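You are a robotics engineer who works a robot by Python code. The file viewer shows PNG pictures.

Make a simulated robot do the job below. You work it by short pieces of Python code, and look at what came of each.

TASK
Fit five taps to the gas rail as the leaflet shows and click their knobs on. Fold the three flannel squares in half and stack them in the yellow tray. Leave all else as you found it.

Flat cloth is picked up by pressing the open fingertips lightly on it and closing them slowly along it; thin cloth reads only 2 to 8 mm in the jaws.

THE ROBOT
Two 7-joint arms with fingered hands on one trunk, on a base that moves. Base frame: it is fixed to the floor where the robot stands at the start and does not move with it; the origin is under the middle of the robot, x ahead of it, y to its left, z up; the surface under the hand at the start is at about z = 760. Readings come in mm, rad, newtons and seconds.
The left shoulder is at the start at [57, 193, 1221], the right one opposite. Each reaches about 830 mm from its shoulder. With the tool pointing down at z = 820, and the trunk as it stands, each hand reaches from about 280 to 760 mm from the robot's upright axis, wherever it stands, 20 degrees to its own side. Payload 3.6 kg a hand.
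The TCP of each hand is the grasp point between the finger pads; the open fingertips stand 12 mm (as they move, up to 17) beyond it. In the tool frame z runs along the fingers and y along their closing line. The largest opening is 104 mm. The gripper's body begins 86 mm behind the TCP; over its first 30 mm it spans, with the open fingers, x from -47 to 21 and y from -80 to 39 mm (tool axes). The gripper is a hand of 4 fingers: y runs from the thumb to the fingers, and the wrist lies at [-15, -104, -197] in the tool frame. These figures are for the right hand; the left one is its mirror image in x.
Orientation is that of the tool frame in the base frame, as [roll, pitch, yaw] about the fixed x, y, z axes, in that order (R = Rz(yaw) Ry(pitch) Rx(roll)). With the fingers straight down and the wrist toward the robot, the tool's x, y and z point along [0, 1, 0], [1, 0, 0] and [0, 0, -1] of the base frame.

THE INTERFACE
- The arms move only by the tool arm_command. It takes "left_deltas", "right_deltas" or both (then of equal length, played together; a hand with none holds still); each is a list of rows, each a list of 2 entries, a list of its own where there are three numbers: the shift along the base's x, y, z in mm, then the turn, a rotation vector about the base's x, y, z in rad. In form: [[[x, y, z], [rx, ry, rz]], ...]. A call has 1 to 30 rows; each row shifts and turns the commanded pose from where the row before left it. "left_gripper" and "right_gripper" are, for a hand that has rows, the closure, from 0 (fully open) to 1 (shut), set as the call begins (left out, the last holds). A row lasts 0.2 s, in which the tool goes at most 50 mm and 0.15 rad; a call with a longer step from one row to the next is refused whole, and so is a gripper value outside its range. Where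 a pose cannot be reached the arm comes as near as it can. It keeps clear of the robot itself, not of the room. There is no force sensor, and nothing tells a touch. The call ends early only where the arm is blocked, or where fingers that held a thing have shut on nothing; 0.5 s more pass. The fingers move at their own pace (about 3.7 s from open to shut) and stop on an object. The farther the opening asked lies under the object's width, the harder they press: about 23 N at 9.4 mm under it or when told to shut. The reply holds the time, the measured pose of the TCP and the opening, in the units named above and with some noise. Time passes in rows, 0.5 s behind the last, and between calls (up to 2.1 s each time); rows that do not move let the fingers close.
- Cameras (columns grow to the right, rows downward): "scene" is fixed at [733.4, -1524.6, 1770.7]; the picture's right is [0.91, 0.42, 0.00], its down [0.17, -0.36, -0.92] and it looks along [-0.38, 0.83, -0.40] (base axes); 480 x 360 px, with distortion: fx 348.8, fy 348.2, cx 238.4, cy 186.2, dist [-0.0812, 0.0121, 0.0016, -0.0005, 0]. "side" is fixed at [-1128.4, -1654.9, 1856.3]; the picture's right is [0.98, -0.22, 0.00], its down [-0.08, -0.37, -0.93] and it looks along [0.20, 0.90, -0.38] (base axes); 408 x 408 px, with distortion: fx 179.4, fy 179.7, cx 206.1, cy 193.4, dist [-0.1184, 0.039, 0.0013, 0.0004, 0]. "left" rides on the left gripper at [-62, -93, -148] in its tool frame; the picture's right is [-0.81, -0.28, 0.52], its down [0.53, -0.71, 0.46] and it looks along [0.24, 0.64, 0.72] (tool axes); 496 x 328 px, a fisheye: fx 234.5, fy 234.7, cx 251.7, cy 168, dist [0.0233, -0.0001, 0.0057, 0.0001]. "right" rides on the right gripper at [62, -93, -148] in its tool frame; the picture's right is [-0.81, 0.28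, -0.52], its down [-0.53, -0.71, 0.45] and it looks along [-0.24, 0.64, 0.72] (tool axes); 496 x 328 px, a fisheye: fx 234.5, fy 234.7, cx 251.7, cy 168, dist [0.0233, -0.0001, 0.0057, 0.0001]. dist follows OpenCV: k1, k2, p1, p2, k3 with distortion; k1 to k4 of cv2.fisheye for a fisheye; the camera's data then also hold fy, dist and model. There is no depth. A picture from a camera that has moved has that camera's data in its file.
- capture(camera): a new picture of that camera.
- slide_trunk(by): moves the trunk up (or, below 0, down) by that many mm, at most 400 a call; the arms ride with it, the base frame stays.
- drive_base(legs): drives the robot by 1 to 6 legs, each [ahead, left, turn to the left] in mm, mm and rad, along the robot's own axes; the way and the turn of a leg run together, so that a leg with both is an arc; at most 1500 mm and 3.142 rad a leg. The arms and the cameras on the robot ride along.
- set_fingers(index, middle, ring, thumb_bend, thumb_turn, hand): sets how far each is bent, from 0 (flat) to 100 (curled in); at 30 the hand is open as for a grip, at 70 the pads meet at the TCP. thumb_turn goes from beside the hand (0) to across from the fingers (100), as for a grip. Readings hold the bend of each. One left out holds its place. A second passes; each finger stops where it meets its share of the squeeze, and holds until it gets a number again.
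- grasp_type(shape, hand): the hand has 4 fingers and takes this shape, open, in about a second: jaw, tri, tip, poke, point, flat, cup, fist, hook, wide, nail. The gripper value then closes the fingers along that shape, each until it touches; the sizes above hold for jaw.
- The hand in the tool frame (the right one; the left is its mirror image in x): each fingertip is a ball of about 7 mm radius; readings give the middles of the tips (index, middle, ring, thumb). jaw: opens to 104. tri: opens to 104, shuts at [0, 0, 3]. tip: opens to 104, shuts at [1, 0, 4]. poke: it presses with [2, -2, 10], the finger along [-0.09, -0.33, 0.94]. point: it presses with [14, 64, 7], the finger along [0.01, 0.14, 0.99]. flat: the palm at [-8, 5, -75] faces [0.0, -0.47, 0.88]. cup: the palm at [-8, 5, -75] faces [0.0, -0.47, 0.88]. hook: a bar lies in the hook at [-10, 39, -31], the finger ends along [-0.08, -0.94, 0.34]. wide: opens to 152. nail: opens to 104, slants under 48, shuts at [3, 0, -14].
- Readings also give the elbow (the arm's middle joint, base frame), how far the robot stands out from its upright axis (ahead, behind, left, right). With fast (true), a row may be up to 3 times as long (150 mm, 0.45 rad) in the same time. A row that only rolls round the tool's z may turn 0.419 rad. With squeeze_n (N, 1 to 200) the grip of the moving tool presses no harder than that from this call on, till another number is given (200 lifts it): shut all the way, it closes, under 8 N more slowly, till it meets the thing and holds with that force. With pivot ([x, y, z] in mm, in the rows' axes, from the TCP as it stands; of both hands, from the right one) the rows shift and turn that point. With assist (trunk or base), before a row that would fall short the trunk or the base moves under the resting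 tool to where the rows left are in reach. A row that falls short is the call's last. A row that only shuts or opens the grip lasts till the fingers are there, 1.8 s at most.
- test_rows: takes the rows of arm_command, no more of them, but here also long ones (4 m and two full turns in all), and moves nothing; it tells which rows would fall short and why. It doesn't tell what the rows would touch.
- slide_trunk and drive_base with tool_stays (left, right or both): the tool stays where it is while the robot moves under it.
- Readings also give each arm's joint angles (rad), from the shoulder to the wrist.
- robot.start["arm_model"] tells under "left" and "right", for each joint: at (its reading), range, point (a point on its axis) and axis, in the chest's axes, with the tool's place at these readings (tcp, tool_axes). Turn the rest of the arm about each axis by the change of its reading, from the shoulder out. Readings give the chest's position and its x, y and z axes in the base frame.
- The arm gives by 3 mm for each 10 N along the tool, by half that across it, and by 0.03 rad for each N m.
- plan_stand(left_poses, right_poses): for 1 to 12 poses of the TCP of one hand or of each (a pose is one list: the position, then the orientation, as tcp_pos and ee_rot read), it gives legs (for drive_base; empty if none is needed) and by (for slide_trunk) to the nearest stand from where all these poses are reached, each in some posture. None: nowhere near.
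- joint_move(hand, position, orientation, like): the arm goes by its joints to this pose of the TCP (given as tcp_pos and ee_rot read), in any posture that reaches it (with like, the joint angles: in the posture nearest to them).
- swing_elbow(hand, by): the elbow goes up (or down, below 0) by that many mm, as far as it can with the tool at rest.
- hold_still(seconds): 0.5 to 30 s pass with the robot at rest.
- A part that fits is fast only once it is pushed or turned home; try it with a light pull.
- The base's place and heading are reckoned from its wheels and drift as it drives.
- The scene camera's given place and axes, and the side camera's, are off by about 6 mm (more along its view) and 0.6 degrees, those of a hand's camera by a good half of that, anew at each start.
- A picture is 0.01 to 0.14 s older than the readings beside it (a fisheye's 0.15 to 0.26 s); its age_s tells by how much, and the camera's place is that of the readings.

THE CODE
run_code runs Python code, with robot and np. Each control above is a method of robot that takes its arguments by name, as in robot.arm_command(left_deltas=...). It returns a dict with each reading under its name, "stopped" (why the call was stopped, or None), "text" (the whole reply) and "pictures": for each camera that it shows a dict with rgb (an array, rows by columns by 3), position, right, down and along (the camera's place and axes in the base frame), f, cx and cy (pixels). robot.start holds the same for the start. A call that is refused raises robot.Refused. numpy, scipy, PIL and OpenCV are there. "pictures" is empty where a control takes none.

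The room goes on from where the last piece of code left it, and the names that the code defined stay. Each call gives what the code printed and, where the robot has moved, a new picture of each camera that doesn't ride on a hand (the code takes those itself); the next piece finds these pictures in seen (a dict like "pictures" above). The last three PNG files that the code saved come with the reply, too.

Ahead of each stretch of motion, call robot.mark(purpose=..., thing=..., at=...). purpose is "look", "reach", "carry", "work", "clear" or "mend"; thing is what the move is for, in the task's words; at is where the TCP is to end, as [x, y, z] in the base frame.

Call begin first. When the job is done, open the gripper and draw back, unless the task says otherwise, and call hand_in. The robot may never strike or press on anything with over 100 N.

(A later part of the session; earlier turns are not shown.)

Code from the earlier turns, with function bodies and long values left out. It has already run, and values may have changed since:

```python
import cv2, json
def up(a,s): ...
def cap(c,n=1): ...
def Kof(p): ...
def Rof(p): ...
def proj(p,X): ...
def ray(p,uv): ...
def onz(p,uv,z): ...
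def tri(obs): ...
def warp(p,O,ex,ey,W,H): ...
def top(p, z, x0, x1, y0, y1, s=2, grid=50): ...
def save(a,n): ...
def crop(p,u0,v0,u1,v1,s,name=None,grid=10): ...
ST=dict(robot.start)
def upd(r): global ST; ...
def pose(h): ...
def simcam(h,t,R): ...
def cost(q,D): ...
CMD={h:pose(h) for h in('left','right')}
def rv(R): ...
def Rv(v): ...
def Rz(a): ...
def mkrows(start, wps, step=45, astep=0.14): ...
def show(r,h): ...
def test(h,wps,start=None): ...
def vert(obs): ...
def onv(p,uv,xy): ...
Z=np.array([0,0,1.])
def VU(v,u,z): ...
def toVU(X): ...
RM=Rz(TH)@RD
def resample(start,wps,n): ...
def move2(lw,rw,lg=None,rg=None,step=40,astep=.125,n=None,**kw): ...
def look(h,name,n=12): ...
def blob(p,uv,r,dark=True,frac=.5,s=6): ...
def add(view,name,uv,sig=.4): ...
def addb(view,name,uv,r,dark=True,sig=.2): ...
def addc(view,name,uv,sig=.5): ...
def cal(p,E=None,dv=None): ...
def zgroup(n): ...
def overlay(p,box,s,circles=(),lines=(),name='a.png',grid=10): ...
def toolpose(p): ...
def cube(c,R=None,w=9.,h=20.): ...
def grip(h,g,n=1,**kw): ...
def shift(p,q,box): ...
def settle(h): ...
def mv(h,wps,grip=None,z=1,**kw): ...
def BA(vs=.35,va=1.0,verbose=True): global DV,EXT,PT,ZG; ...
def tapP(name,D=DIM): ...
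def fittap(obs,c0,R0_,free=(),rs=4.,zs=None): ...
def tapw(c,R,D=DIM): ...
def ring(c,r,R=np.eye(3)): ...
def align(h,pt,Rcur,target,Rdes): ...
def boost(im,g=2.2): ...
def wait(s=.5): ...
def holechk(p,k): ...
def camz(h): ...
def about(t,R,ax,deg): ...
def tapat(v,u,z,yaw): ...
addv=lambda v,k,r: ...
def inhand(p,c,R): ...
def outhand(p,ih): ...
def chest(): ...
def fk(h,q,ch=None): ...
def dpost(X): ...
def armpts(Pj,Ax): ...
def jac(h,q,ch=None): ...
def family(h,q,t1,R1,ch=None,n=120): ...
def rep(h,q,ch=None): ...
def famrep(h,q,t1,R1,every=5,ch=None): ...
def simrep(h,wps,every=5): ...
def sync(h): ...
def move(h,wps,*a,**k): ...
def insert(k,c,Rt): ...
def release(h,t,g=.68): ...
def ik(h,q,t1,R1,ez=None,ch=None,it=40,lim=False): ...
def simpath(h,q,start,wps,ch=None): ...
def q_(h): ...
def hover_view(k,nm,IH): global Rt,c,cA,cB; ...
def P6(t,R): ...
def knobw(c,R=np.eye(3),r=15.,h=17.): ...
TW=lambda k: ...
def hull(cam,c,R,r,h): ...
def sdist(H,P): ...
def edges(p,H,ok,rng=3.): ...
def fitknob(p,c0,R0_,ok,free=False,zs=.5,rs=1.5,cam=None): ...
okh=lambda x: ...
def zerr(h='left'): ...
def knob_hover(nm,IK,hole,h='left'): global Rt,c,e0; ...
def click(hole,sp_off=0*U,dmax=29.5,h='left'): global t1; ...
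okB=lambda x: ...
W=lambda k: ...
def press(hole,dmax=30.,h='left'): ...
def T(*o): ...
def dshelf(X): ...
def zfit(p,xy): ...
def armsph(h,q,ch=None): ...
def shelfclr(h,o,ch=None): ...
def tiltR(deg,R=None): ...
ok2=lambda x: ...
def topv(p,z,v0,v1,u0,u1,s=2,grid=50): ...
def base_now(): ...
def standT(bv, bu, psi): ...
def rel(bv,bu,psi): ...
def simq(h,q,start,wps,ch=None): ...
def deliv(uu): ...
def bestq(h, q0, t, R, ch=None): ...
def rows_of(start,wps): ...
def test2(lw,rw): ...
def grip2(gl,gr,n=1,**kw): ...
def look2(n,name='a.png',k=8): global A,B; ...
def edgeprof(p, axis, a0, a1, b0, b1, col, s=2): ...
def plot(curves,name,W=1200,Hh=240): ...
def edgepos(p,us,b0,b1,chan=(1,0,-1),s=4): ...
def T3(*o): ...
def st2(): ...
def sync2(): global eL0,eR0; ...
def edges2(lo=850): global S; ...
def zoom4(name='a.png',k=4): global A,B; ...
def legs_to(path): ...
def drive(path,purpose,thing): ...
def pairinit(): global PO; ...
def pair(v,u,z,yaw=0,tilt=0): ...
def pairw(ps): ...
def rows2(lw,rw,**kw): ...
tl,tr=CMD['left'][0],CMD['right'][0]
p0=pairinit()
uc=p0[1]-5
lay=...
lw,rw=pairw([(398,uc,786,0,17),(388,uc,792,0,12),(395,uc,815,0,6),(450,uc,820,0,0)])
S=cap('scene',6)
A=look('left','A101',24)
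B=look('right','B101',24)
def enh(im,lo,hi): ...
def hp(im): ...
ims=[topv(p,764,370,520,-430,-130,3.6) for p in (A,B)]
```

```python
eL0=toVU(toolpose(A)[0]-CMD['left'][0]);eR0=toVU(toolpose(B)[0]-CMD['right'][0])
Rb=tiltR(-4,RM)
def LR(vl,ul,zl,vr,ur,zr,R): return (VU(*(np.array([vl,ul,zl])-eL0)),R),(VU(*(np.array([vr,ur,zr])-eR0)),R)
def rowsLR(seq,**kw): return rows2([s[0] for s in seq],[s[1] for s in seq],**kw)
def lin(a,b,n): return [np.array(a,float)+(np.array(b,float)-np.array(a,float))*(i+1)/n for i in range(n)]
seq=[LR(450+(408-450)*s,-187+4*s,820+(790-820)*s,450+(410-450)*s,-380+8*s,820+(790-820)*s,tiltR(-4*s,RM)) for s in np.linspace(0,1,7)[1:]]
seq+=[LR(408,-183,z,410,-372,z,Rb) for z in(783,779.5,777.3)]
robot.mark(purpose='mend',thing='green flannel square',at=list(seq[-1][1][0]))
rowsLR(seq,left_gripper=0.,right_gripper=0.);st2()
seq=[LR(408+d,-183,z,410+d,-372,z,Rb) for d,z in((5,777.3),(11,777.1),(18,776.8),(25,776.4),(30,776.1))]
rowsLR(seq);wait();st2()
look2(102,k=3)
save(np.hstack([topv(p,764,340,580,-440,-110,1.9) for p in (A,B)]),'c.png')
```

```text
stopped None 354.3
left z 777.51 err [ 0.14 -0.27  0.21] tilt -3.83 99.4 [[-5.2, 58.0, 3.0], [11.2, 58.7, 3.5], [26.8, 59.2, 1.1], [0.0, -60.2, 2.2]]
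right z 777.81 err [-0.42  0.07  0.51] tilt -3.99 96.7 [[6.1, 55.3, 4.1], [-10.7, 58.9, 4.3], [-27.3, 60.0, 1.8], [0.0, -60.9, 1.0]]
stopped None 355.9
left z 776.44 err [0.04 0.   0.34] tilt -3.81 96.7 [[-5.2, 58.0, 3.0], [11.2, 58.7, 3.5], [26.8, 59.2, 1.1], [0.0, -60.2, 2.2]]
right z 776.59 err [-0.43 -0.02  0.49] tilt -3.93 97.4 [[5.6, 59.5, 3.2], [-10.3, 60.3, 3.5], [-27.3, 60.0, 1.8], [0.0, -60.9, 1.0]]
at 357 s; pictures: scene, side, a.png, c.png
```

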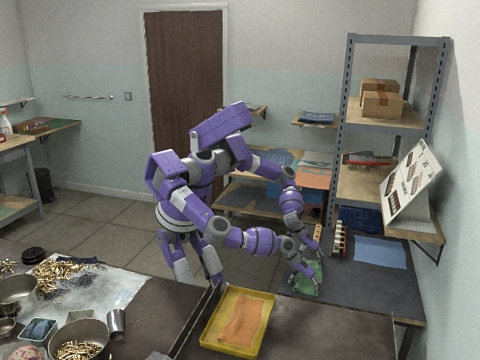

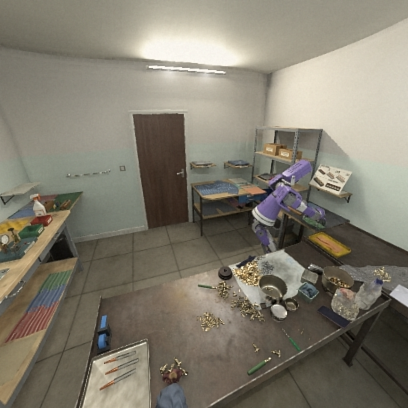

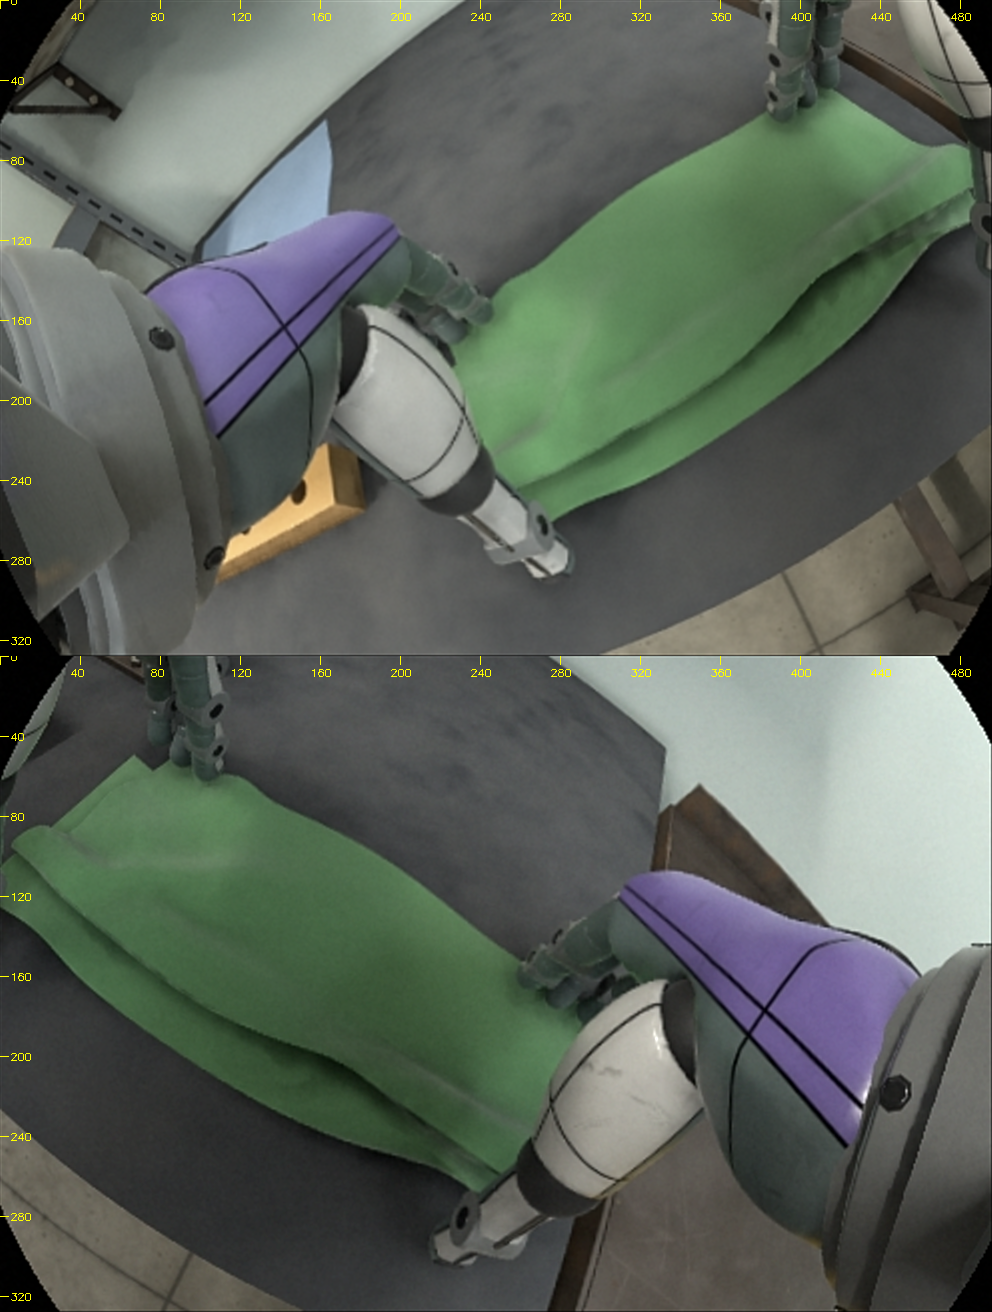

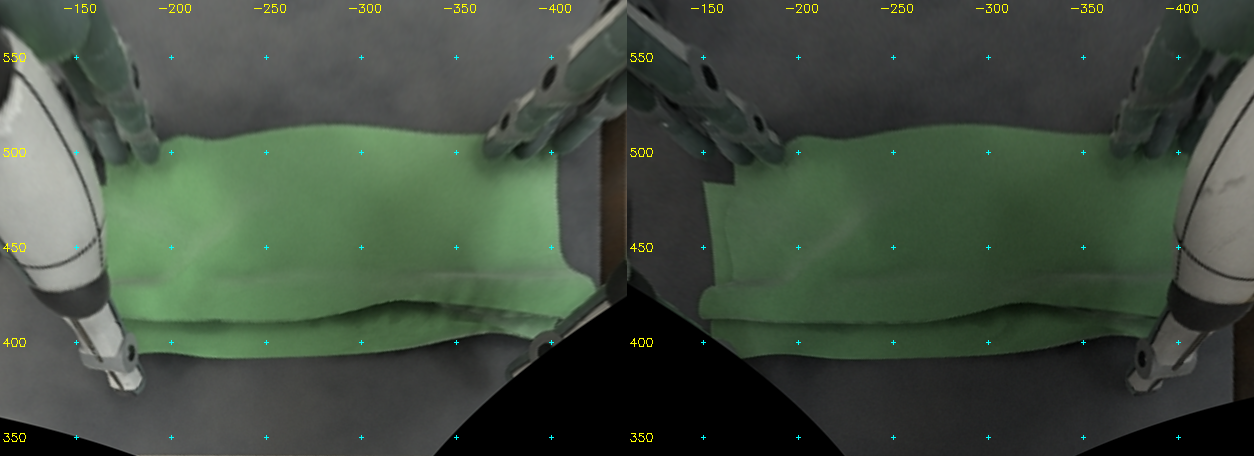

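```python
seq=[]
for s in np.linspace(0,1,8)[1:]:
    tl_=-4-3*min(1,2*s);z=776.1+59*(np.sin(np.radians(-tl_))-np.sin(np.radians(4)))
    seq.append(LR(438+47*s,-183+6*s,z,440+45*s,-372+1*s,z,tiltR(tl_,RM)))
print(test2([s[0] for s in seq],[s[1] for s in seq])[:50])
rowsLR(seq);wait();st2()
look2(103,k=3)
S=cap('scene',6);S['h']='scene';crop(S,275,240,355,310,11,'b.png')
save(np.hstack([topv(p,764,340,580,-440,-110,1.9) for p in (A,B)]),'c.png')
```

```text
right hand would fall short: row 7 (row 7: joint 2
stopped None 361.4
left z 779.65 err [ 0.36 -0.27  0.48] tilt -6.97 96.7 [[-5.2, 58.0, 3.0], [11.3, 60.3, 4.6], [26.8, 59.2, 1.1], [0.0, -60.2, 2.2]]
right z 779.59 err [-7.78 -0.82  0.42] tilt -6.73 97.6 [[5.6, 59.5, 3.2], [-11.1, 59.3, 3.0], [-27.3, 60.0, 1.8], [0.0, -60.9, 1.0]]
at 364 s; pictures: scene, side, a.png, b.png, c.png
```

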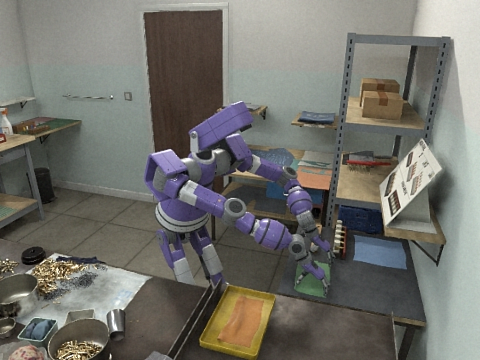

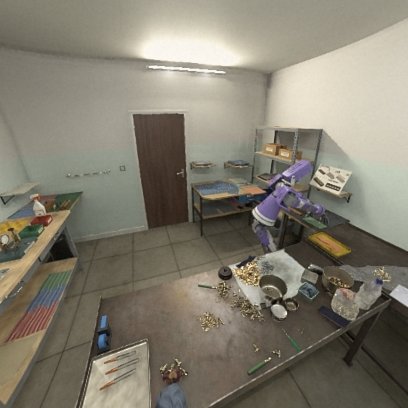

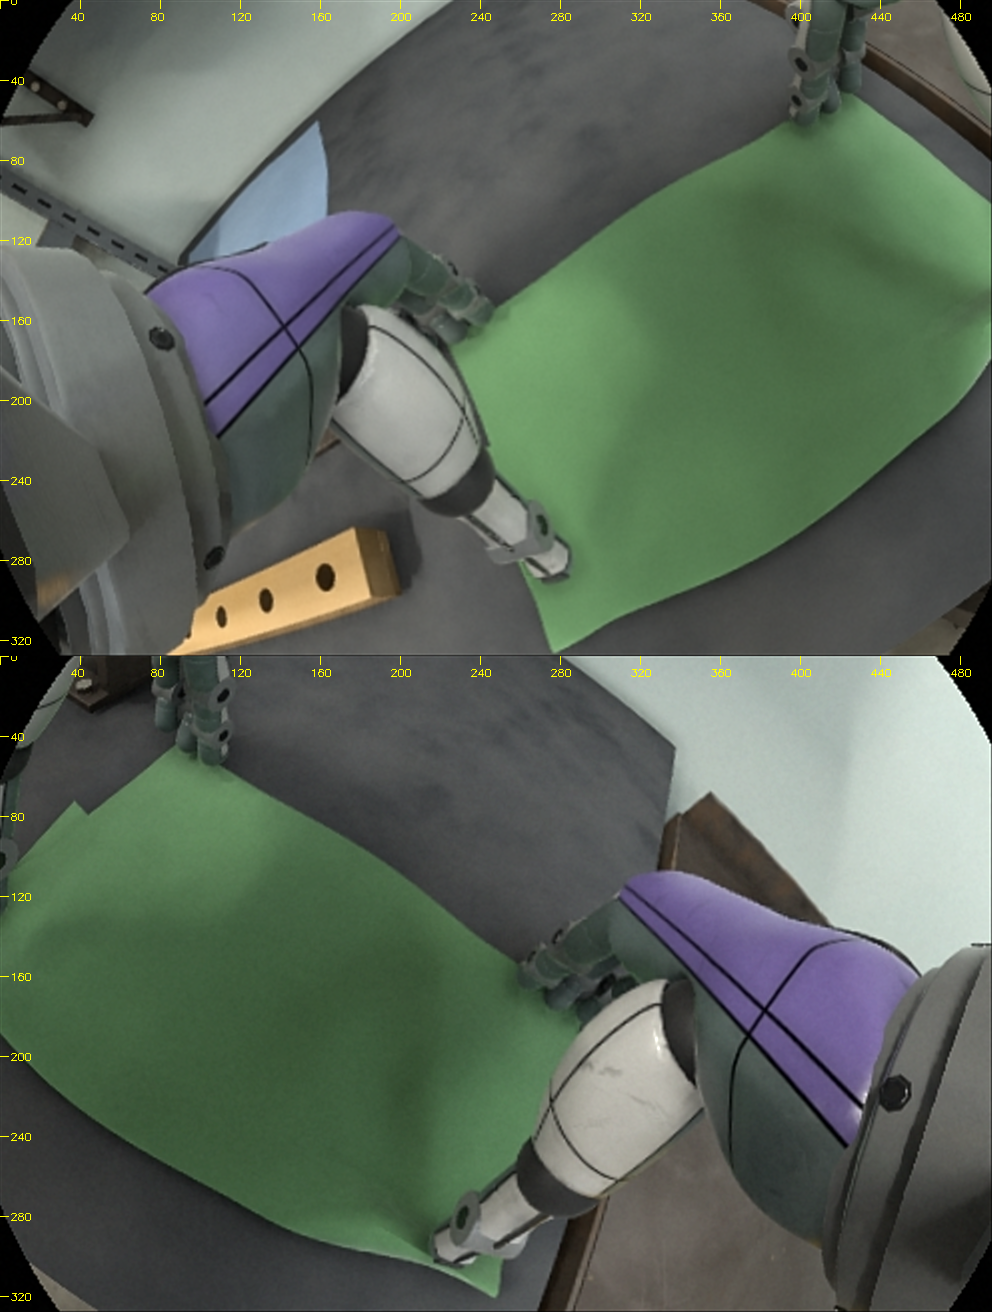

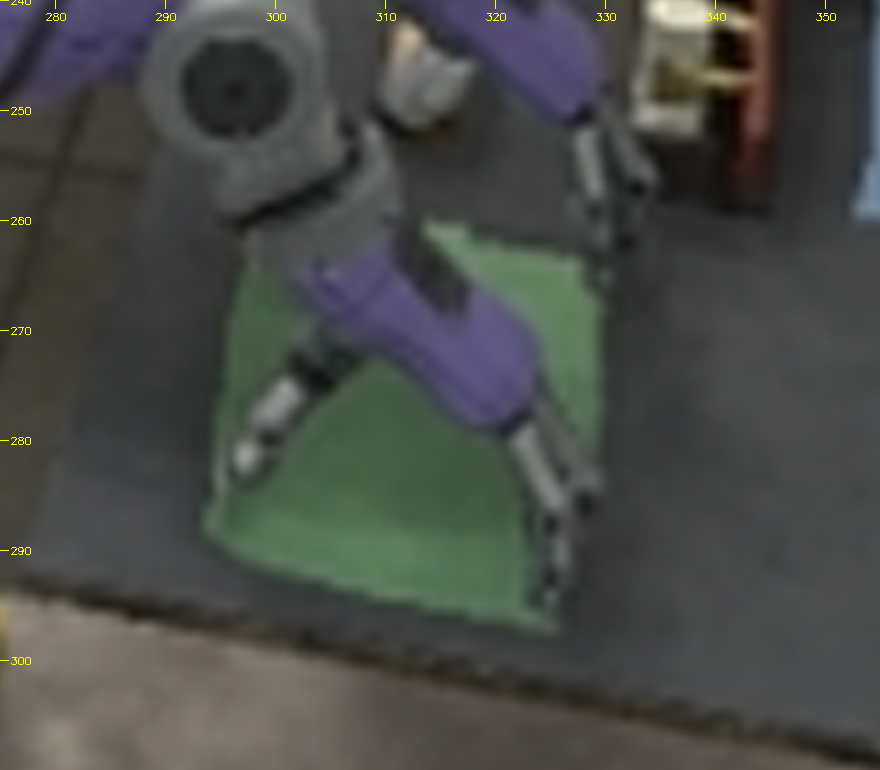

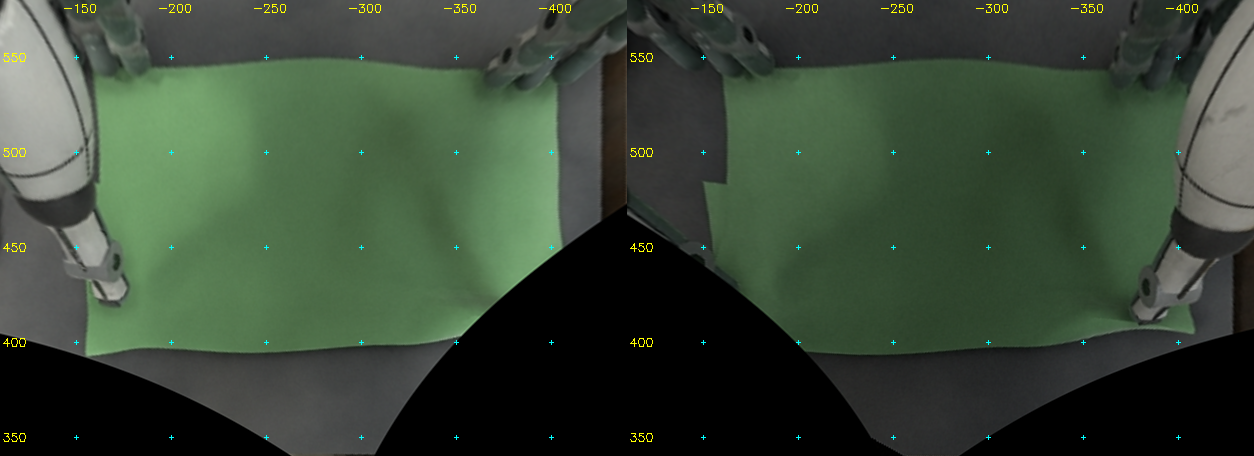

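```python
RC=tiltR(1.0,Rz(2)@RM)
robot.mark(purpose='mend',thing='green flannel square',at=list(VU(409,-372,775)))
seq=[LR(483,-177,790,476,-371,790,tiltR(-6,RM)),LR(455,-178,800,455,-372,800,tiltR(-3,RM)),LR(425,-180,801,430,-372,801,tiltR(-1,Rz(1)@RM)),LR(400,-181,798,409,-372,798,RC)]
rowsLR(seq)
r=upd(robot.set_fingers(index=34,middle=34,ring=34,thumb_bend=68,hand='left'));r=upd(robot.set_fingers(index=43,middle=43,ring=43,thumb_bend=68,hand='right'));st2()
look2(104,k=3)
save(np.hstack([topv(p,764,340,580,-440,-110,1.9) for p in (A,B)]),'c.png')
for h,p in(('left',A),('right',B)):
    t,R=toolpose(p);print(h,toVU(t+np.array(ST[h+'_fingertips'])@R.T).round(1).tolist())
```

```text
stopped None 365.5
left z 798.29 err [0.76 0.44 0.29] tilt 1.07 49.6 [[-6.6, 53.6, 4.3], [11.3, 55.1, 4.6], [27.2, 55.1, 1.1], [-6.4, -9.8, 3.2]]
right z 798.45 err [-7.4  -0.07  0.45] tilt 1.34 53.9 [[6.7, 51.2, 4.4], [-10.7, 41.6, 3.6], [-27.1, 50.5, 1.8], [5.2, -18.0, 5.0]]
left [[454.6, -185.4, 795.0], [455.5, -167.5, 794.7], [454.9, -151.6, 798.2], [391.2, -187.3, 794.9]]
right [[452.6, -363.6, 795.3], [443.6, -381.4, 795.8], [453.0, -397.5, 797.8], [383.6, -367.5, 793.0]]
at 368 s; pictures: scene, side, a.png, c.png
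```

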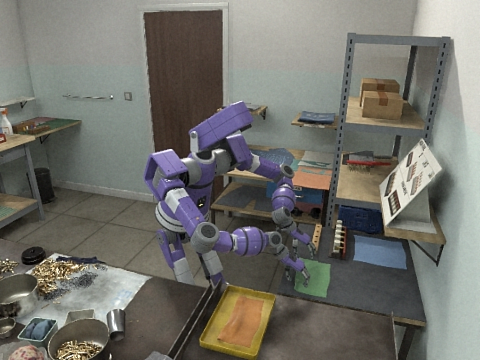

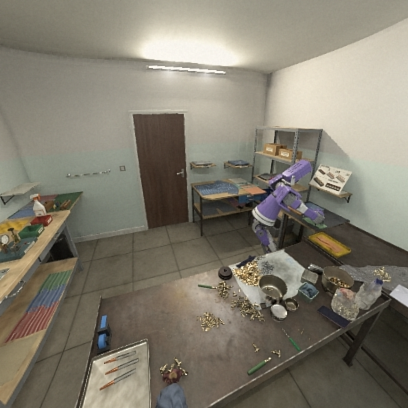

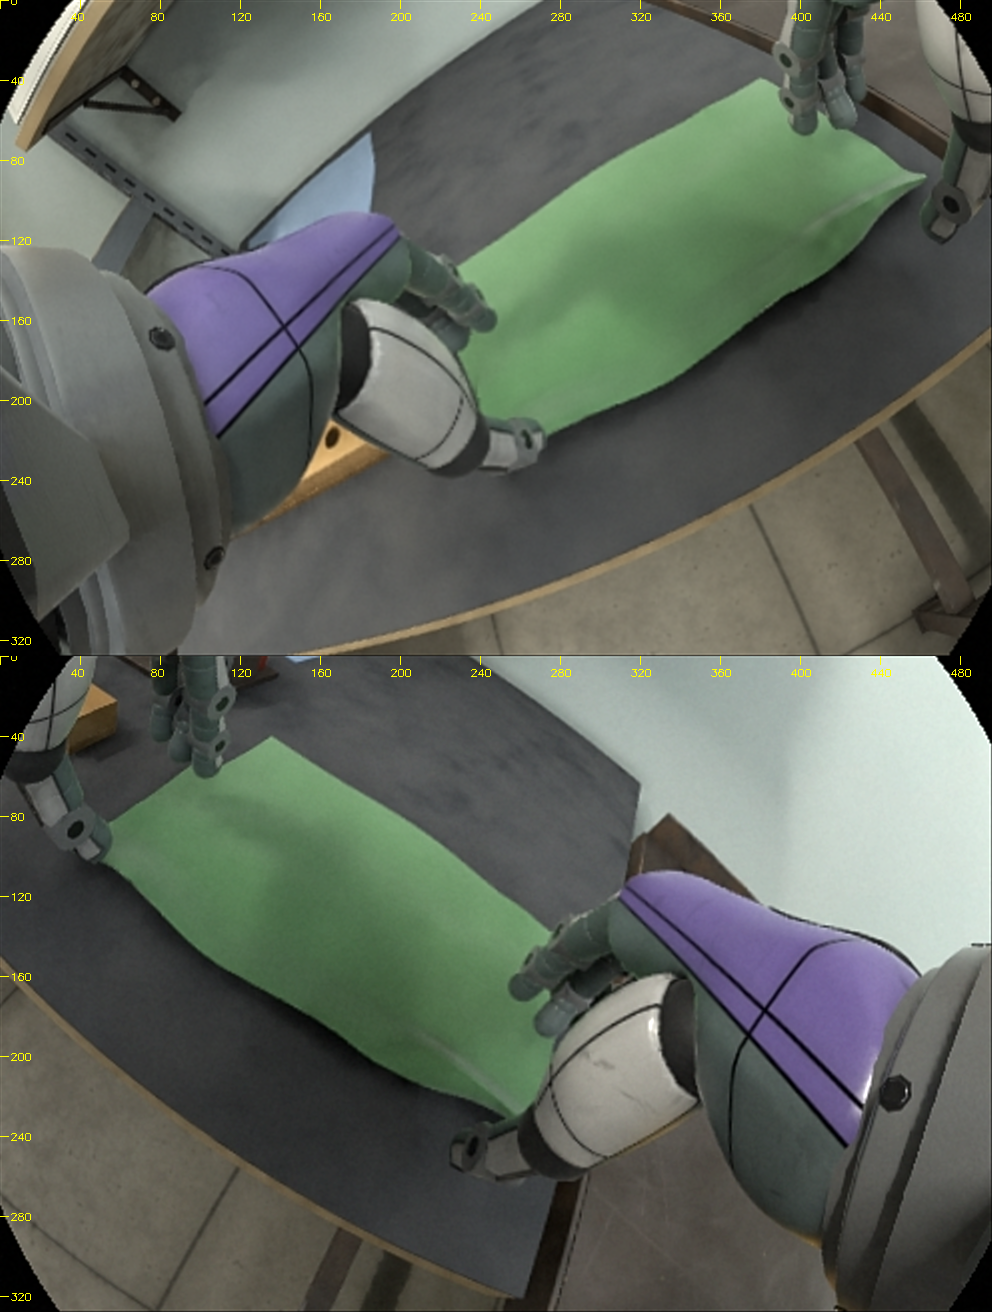

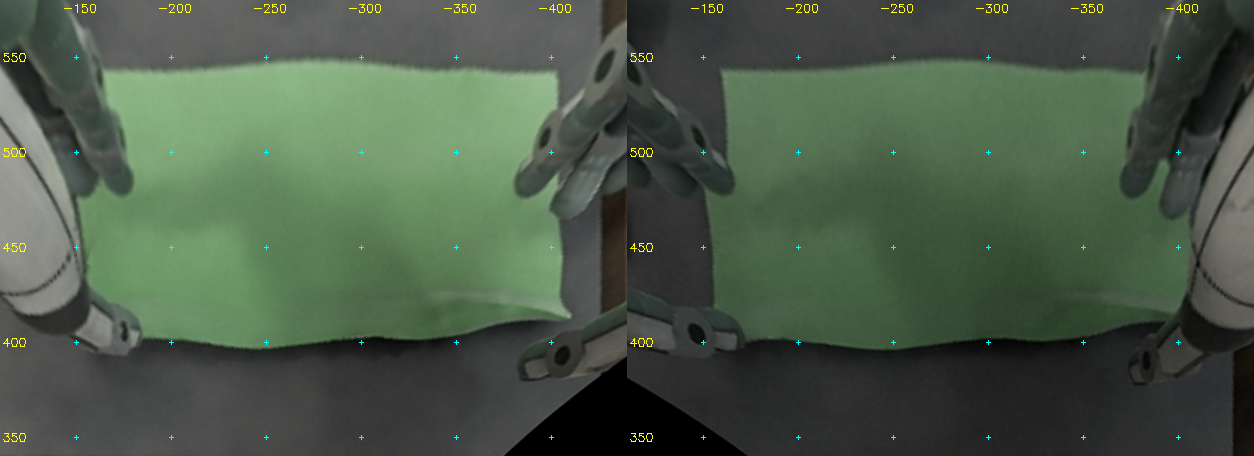

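```python
import inspect
wait(.5);sync2();st2()
def tipsVU():
    out={}
    for h in('left','right'):
        t,R=CMD[h]
        tp=np.array(ST[h+'_fingertips'],float)
        out[h]=np.array([toVU(t+R@x) for x in tp])
        print(h,'tcp',toVU(t).round(1));print(out[h].round(1))
    return out
tipsVU()
print({k:v for k,v in ST.items() if 'fing' in k or 'bend' in k})
look2(200)
```

```text
left z 798.28 err [0. 0. 0.] tilt 1.07 48.2 [[-6.6, 53.6, 4.3], [11.3, 55.1, 4.6], [27.2, 55.1, 1.1], [-6.5, -8.9, 2.2]]
right z 798.45 err [0. 0. 0.] tilt 1.34 44.1 [[5.4, 46.7, 4.5], [-10.7, 41.6, 3.6], [-27.2, 47.2, 0.6], [6.9, -11.6, 3.6]]
left tcp [ 400.8 -180.6  798.3]
[[ 454.6 -185.4  795. ]
 [ 455.5 -167.5  794.7]
 [ 454.9 -151.6  798.2]
 [ 392.1 -187.3  795.9]]
right tcp [ 401.6 -372.1  798.5]
[[ 448.2 -365.1  795.1]
 [ 443.6 -381.4  795.8]
 [ 449.7 -397.7  798.9]
 [ 389.9 -365.6  794.6]]
{'left_bend': [34.0, 34.0, 33.0, 47.0, 98.0], 'left_fingertips': [[-6.6, 53.6, 4.3], [11.3, 55.1, 4.6], [27.2, 55.1, 1.1], [-6.5, -8.9, 2.2]], 'right_bend': [39.0, 43.0, 39.0, 68.0, 98.0], 'right_fingertips': [[5.4, 46.7, 4.5], [-10.7, 41.6, 3.6], [-27.2, 47.2, 0.6], [6.9, -11.6, 3.6]]}
at 369 s; pictures: scene, side, a.png
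```

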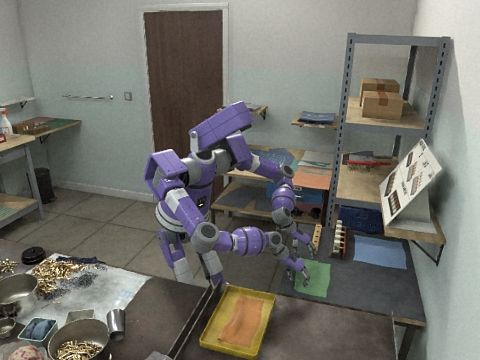

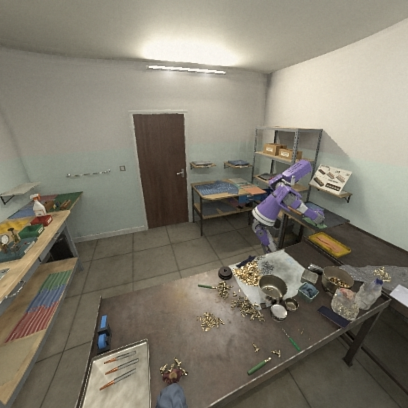

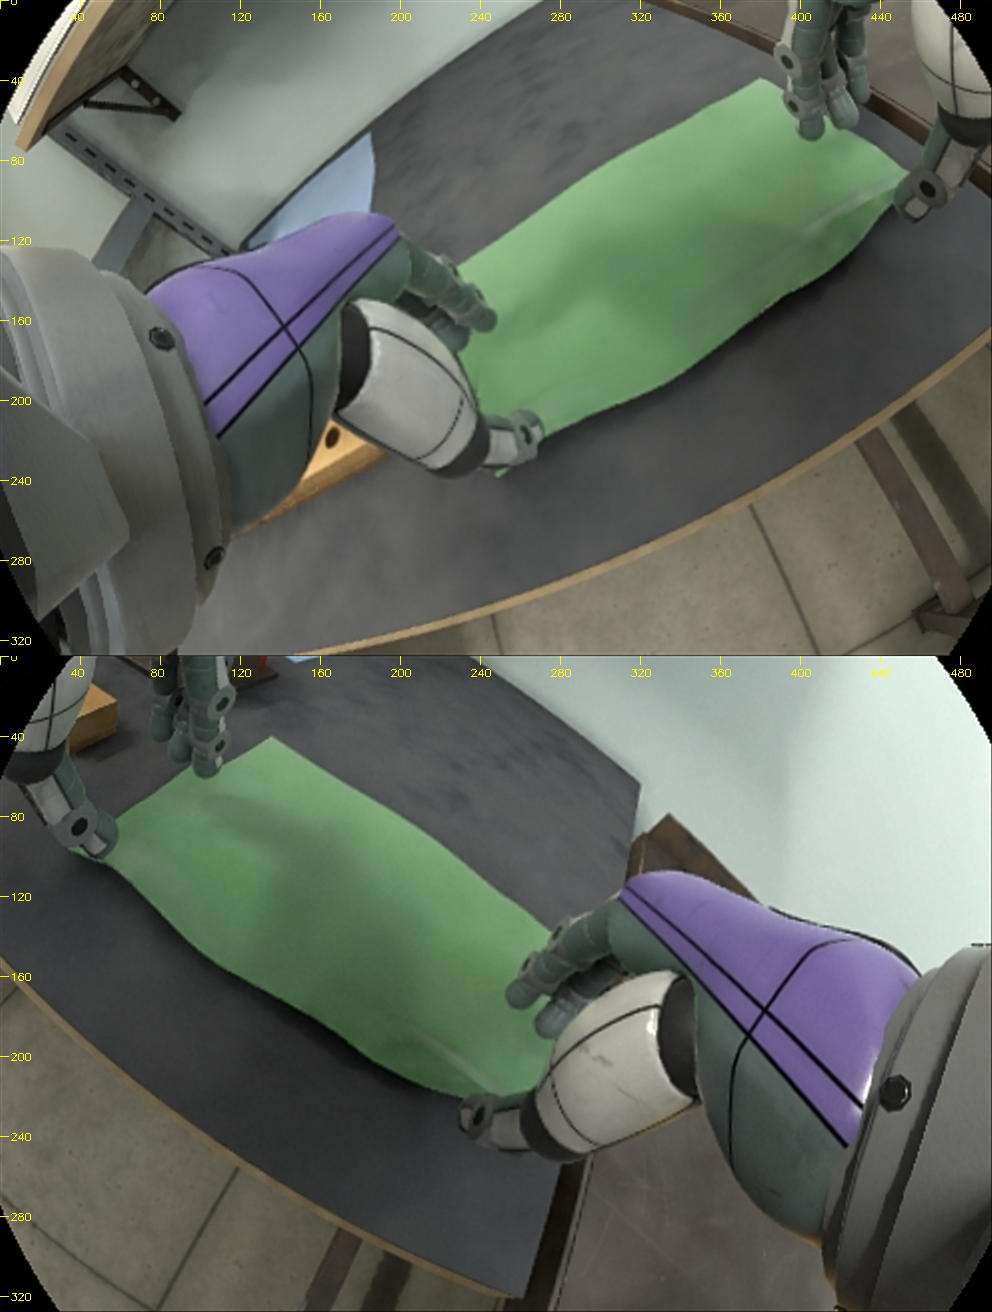

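```python
ta=topv(A,766,370,570,-430,-130,3);tb=topv(B,766,370,570,-430,-130,3)
save(np.vstack([ta,tb]),'a.png')
l,r=LR(400.8,-180.6,776,411,-372,776,RC);print(test2([l],[r]))
```

```text
every row is in reach
left fingertips at the last pose, as now bent (base frame): [[474.0, -126.0, 773.0], [471.0, -109.0, 773.0], [470.0, -93.0, 776.0], [412.0, -136.0, 774.0]]
right fingertips at the last pose, as now bent (base frame): [[499.0, -305.0, 773.0], [497.0, -322.0, 773.0], [505.0, -337.0, 776.0], [441.0, -314.0, 773.0]]
at 369 s; pictures: scene, side, a.png
```

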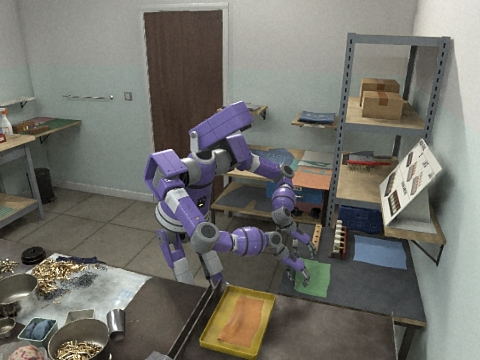

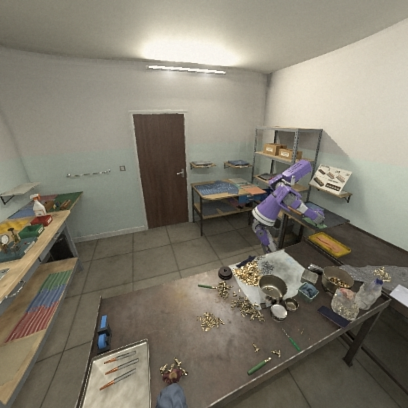

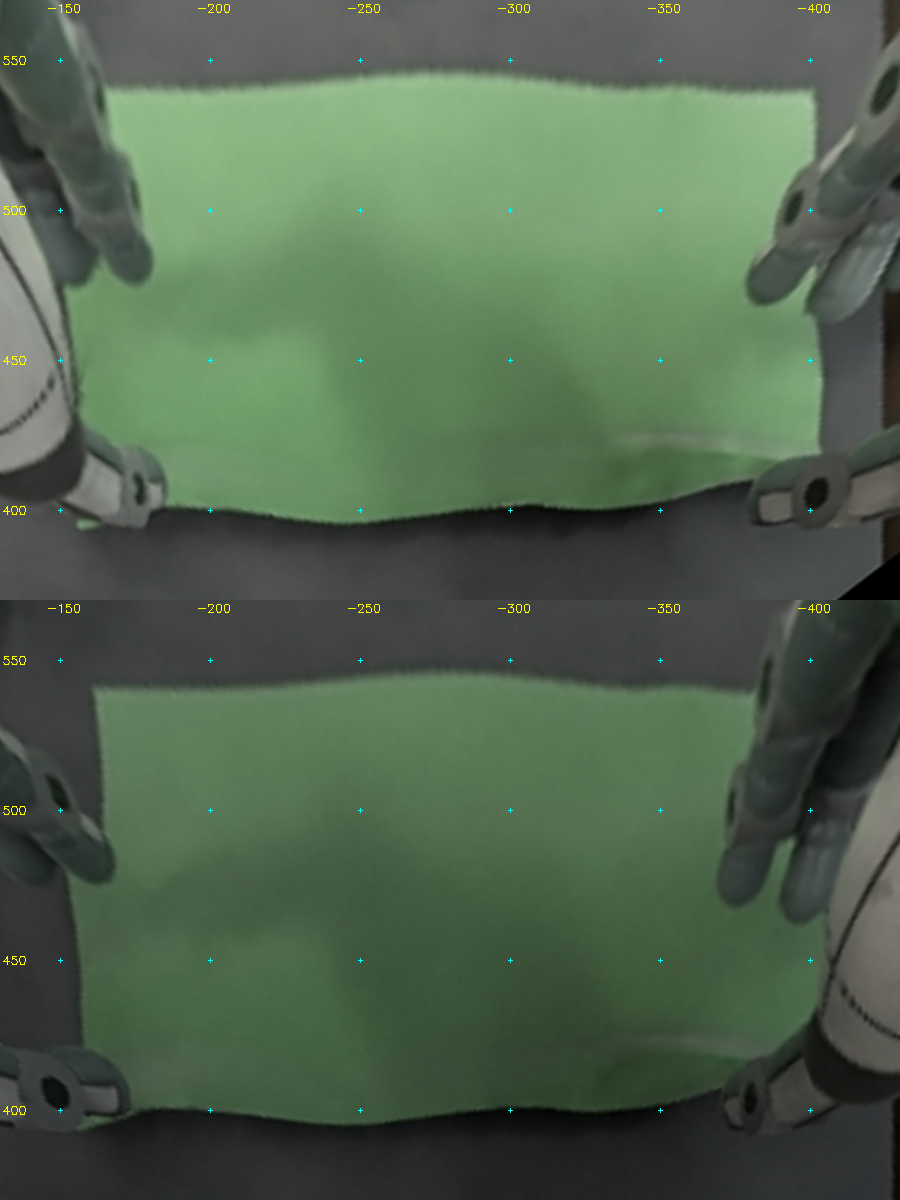

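```python
robot.mark(purpose='reach',thing='green flannel square',at=list(VU(406,-276,775)))
upd(robot.set_fingers(index=44,middle=44,ring=44,hand='right'))
rowsLR([LR(400.8,-180.6,790,410.5,-372,790,RC),LR(400.8,-180.6,781,411,-372,781,RC),LR(400.8,-180.6,777,411,-372,777,RC)])
wait(.5);st2();print(ST['left_bend'],ST['right_bend']);tipsVU()
zoom4()
```

```text
stopped None 370.6
left z 776.59 err [ 0.02 -0.27 -0.41] tilt 1.07 48.2 [[-6.6, 53.6, 4.3], [11.3, 55.1, 4.6], [27.2, 55.1, 1.1], [-6.5, -8.9, 2.2]]
right z 777.19 err [0.13 0.02 0.19] tilt 0.86 36.5 [[6.4, 41.6, 4.4], [-11.3, 40.4, 4.4], [-27.2, 40.7, 0.1], [5.5, -10.0, 3.2]]
[34.0, 34.0, 33.0, 47.0, 98.0] [43.0, 44.0, 44.0, 68.0, 98.0]
left tcp [ 400.8 -180.6  777. ]
[[ 454.7 -185.3  773.6]
 [ 455.5 -167.4  773.4]
 [ 454.9 -151.5  776.8]
 [ 392.2 -187.4  774.6]]
right tcp [ 411. -372.  777.]
[[ 452.4 -364.2  773.3]
 [ 451.8 -381.9  773.3]
 [ 452.6 -397.8  777.6]
 [ 400.9 -366.9  773.6]]
at 371 s; pictures: scene, side, a.png
```

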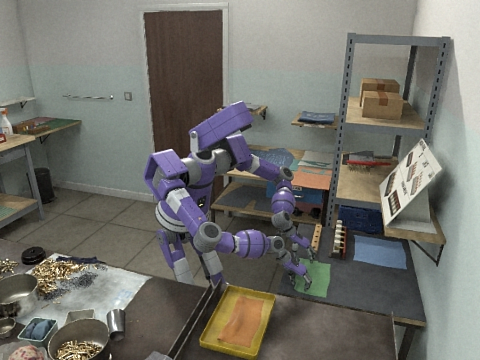

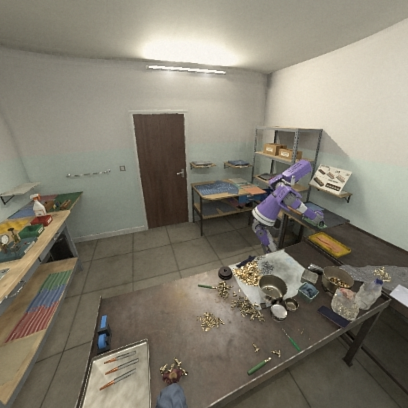

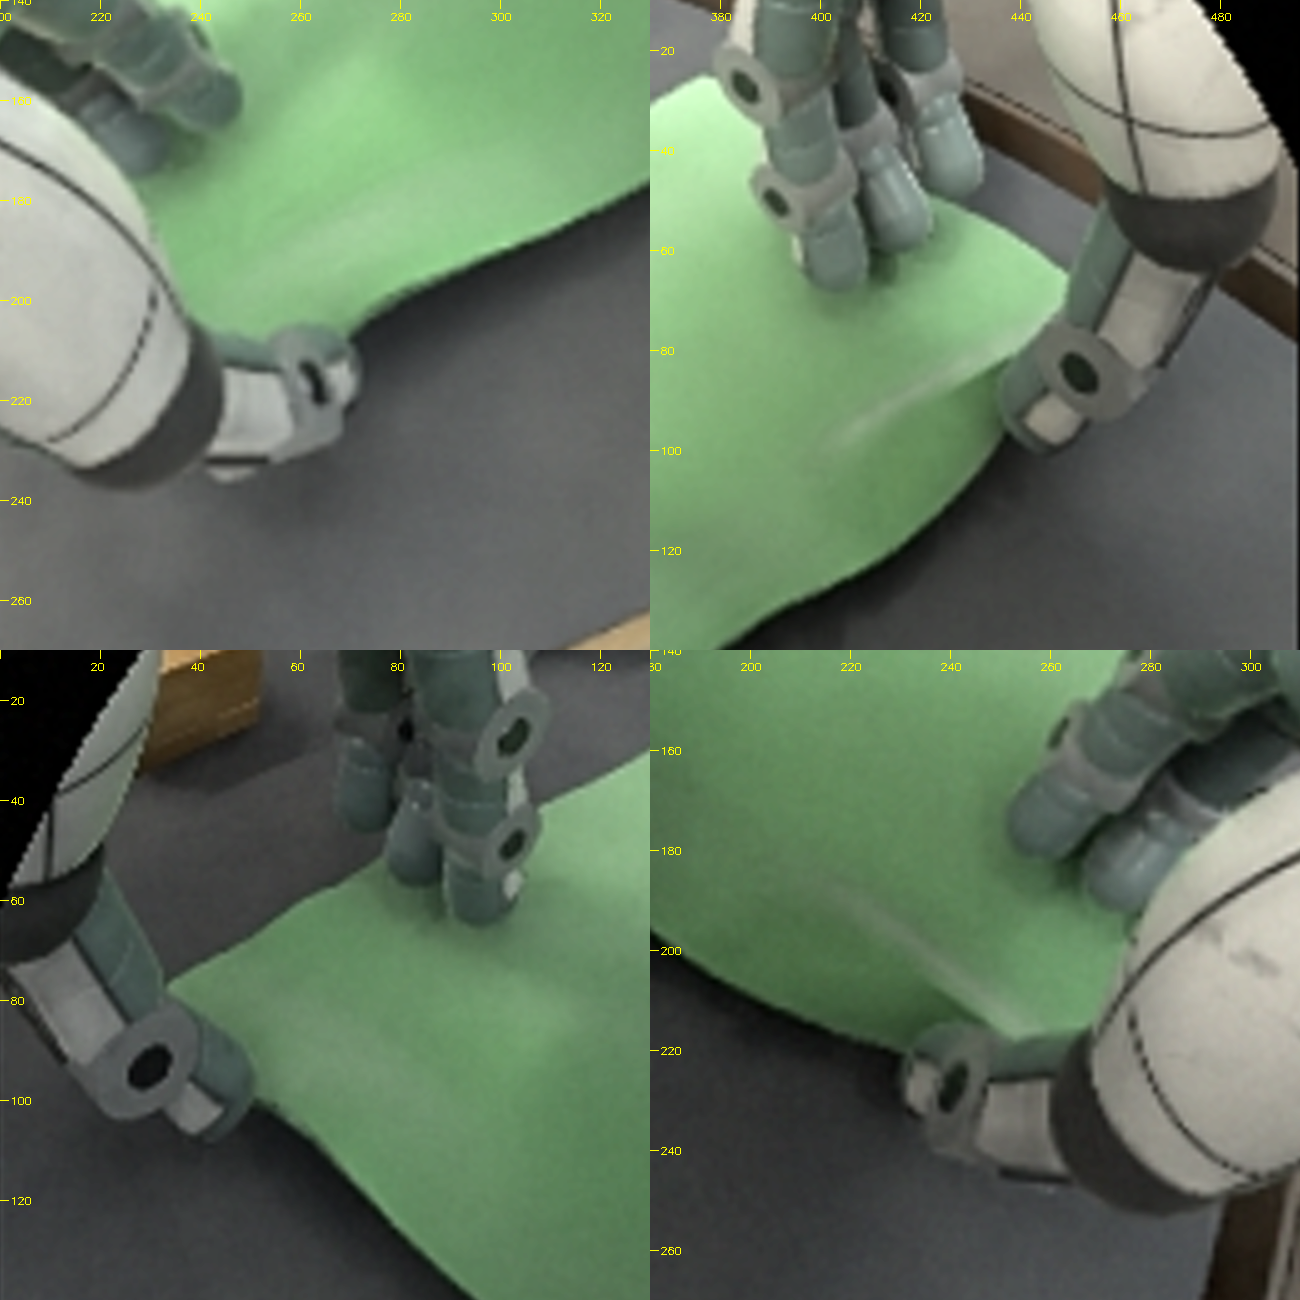

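```python
rowsLR([LR(400.8,-180.6,773.8,411,-372,773.4,RC)])
wait(.5);st2()
zoom4()
```

```text
stopped None 371.7
left z 773.67 err [ 0.1  -0.43 -0.13] tilt 1.07 48.2 [[-6.6, 53.6, 4.3], [11.3, 55.1, 4.6], [27.2, 55.1, 1.1], [-6.5, -8.9, 2.2]]
right z 773.25 err [ 0.1  -0.16 -0.15] tilt 0.89 36.5 [[6.4, 41.6, 4.4], [-11.3, 40.4, 4.4], [-27.2, 40.7, 0.1], [5.5, -10.0, 3.2]]
at 372 s; pictures: scene, side, a.png
```

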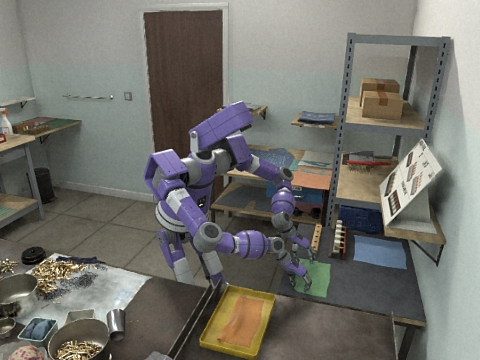

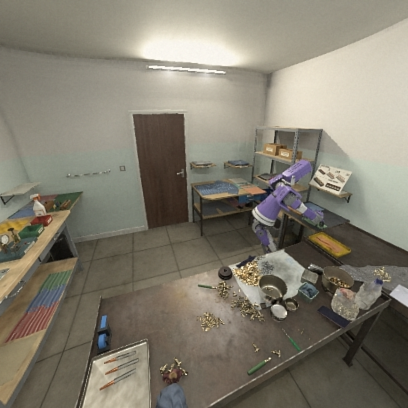

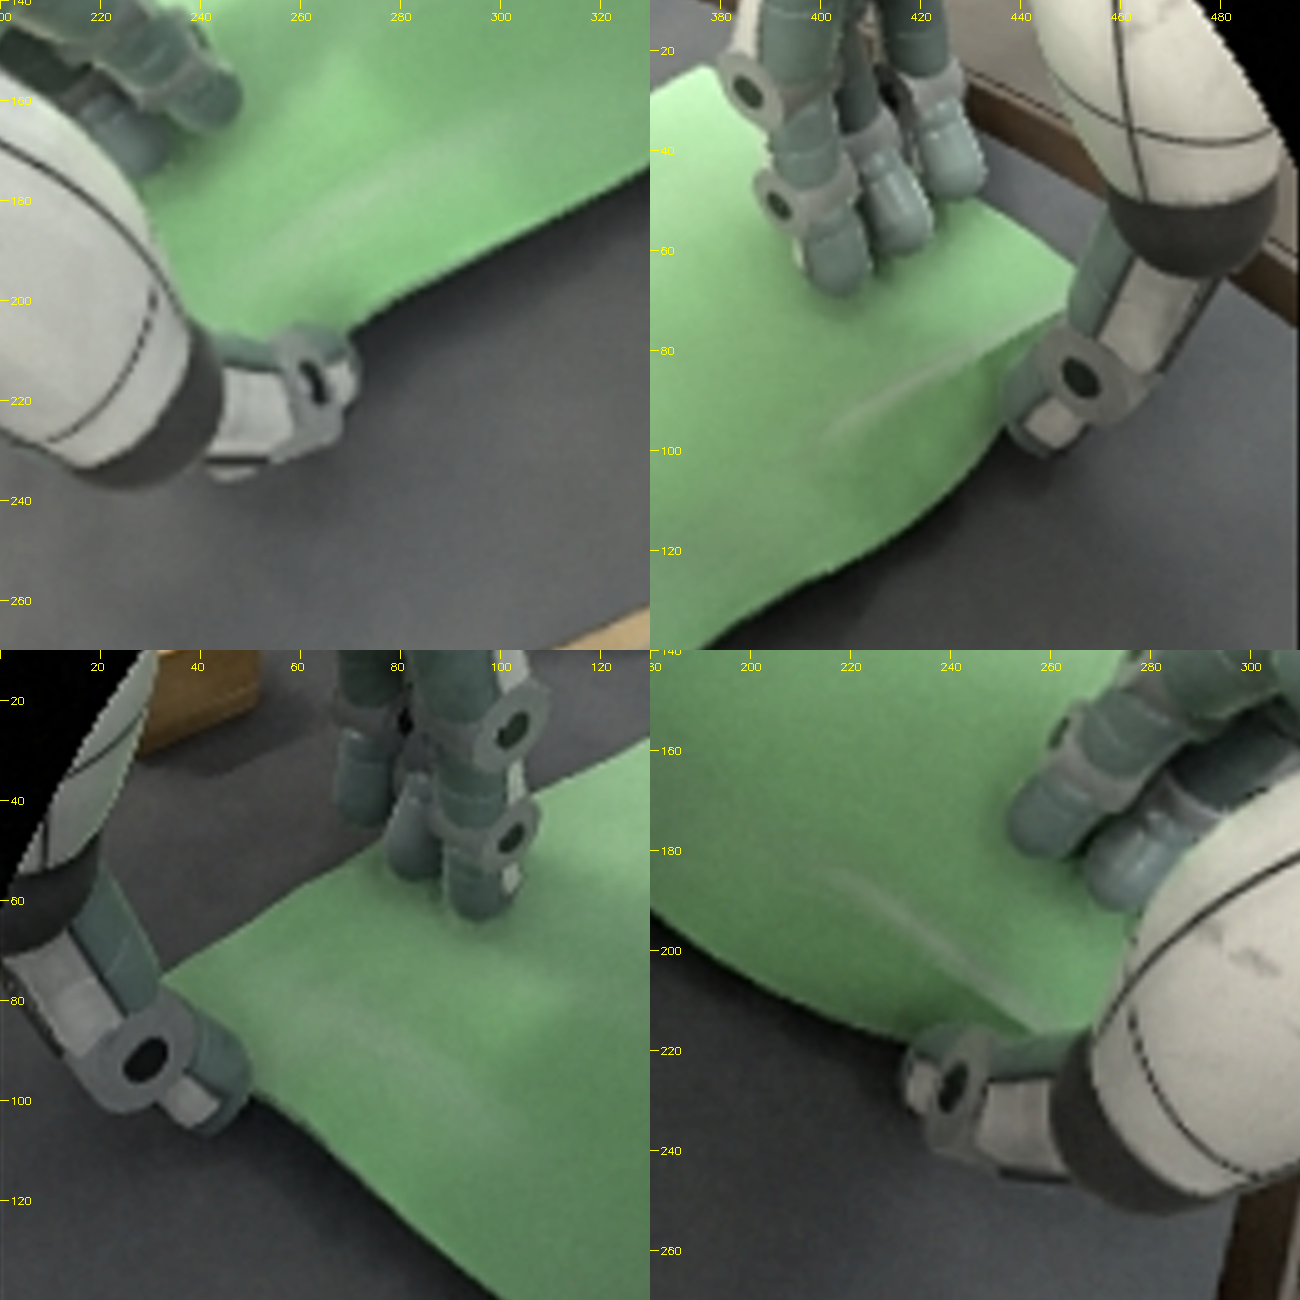

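```python
rowsLR([LR(400.8,-180.6,772.9,411,-372,772.3,RC)])
wait(.5);st2()
```

```text
stopped None 372.8
left z 772.69 err [-0.17 -0.36 -0.21] tilt 1.08 48.2 [[-6.6, 53.6, 4.3], [11.3, 55.1, 4.6], [27.2, 55.1, 1.1], [-6.5, -8.9, 2.2]]
right z 772.67 err [ 0.15 -0.21  0.37] tilt 0.96 36.5 [[6.4, 41.6, 4.4], [-11.3, 40.4, 4.4], [-27.2, 40.7, 0.1], [5.5, -10.0, 3.2]]
at 373 s; pictures: scene, side
```

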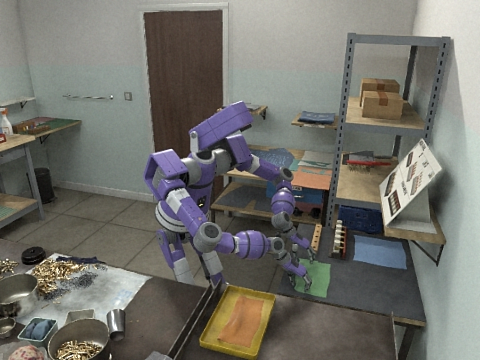

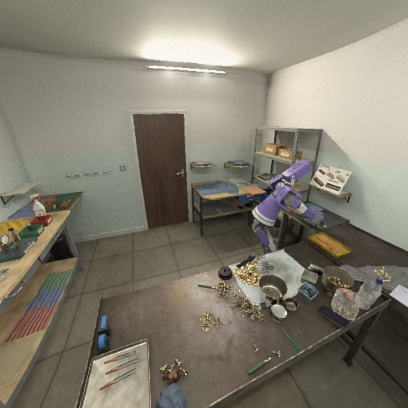

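```python
rowsLR([LR(400.8,-180.6,772.1,411,-372,772.2,RC)])
wait(.5);st2();st2()
```

```text
stopped None 373.6
left z 772.03 err [-0.16 -0.33 -0.07] tilt 1.16 48.2 [[-6.6, 53.6, 4.3], [11.3, 55.1, 4.6], [27.2, 55.1, 1.1], [-6.5, -8.9, 2.2]]
right z 772.69 err [ 0.15 -0.32  0.49] tilt 0.96 36.5 [[6.4, 41.6, 4.4], [-11.3, 40.4, 4.4], [-27.2, 40.7, 0.1], [5.5, -10.0, 3.2]]
left z 772.03 err [-0.16 -0.33 -0.07] tilt 1.16 48.2 [[-6.6, 53.6, 4.3], [11.3, 55.1, 4.6], [27.2, 55.1, 1.1], [-6.5, -8.9, 2.2]]
right z 772.69 err [ 0.15 -0.32  0.49] tilt 0.96 36.5 [[6.4, 41.6, 4.4], [-11.3, 40.4, 4.4], [-27.2, 40.7, 0.1], [5.5, -10.0, 3.2]]
at 374 s; pictures: scene, side
```

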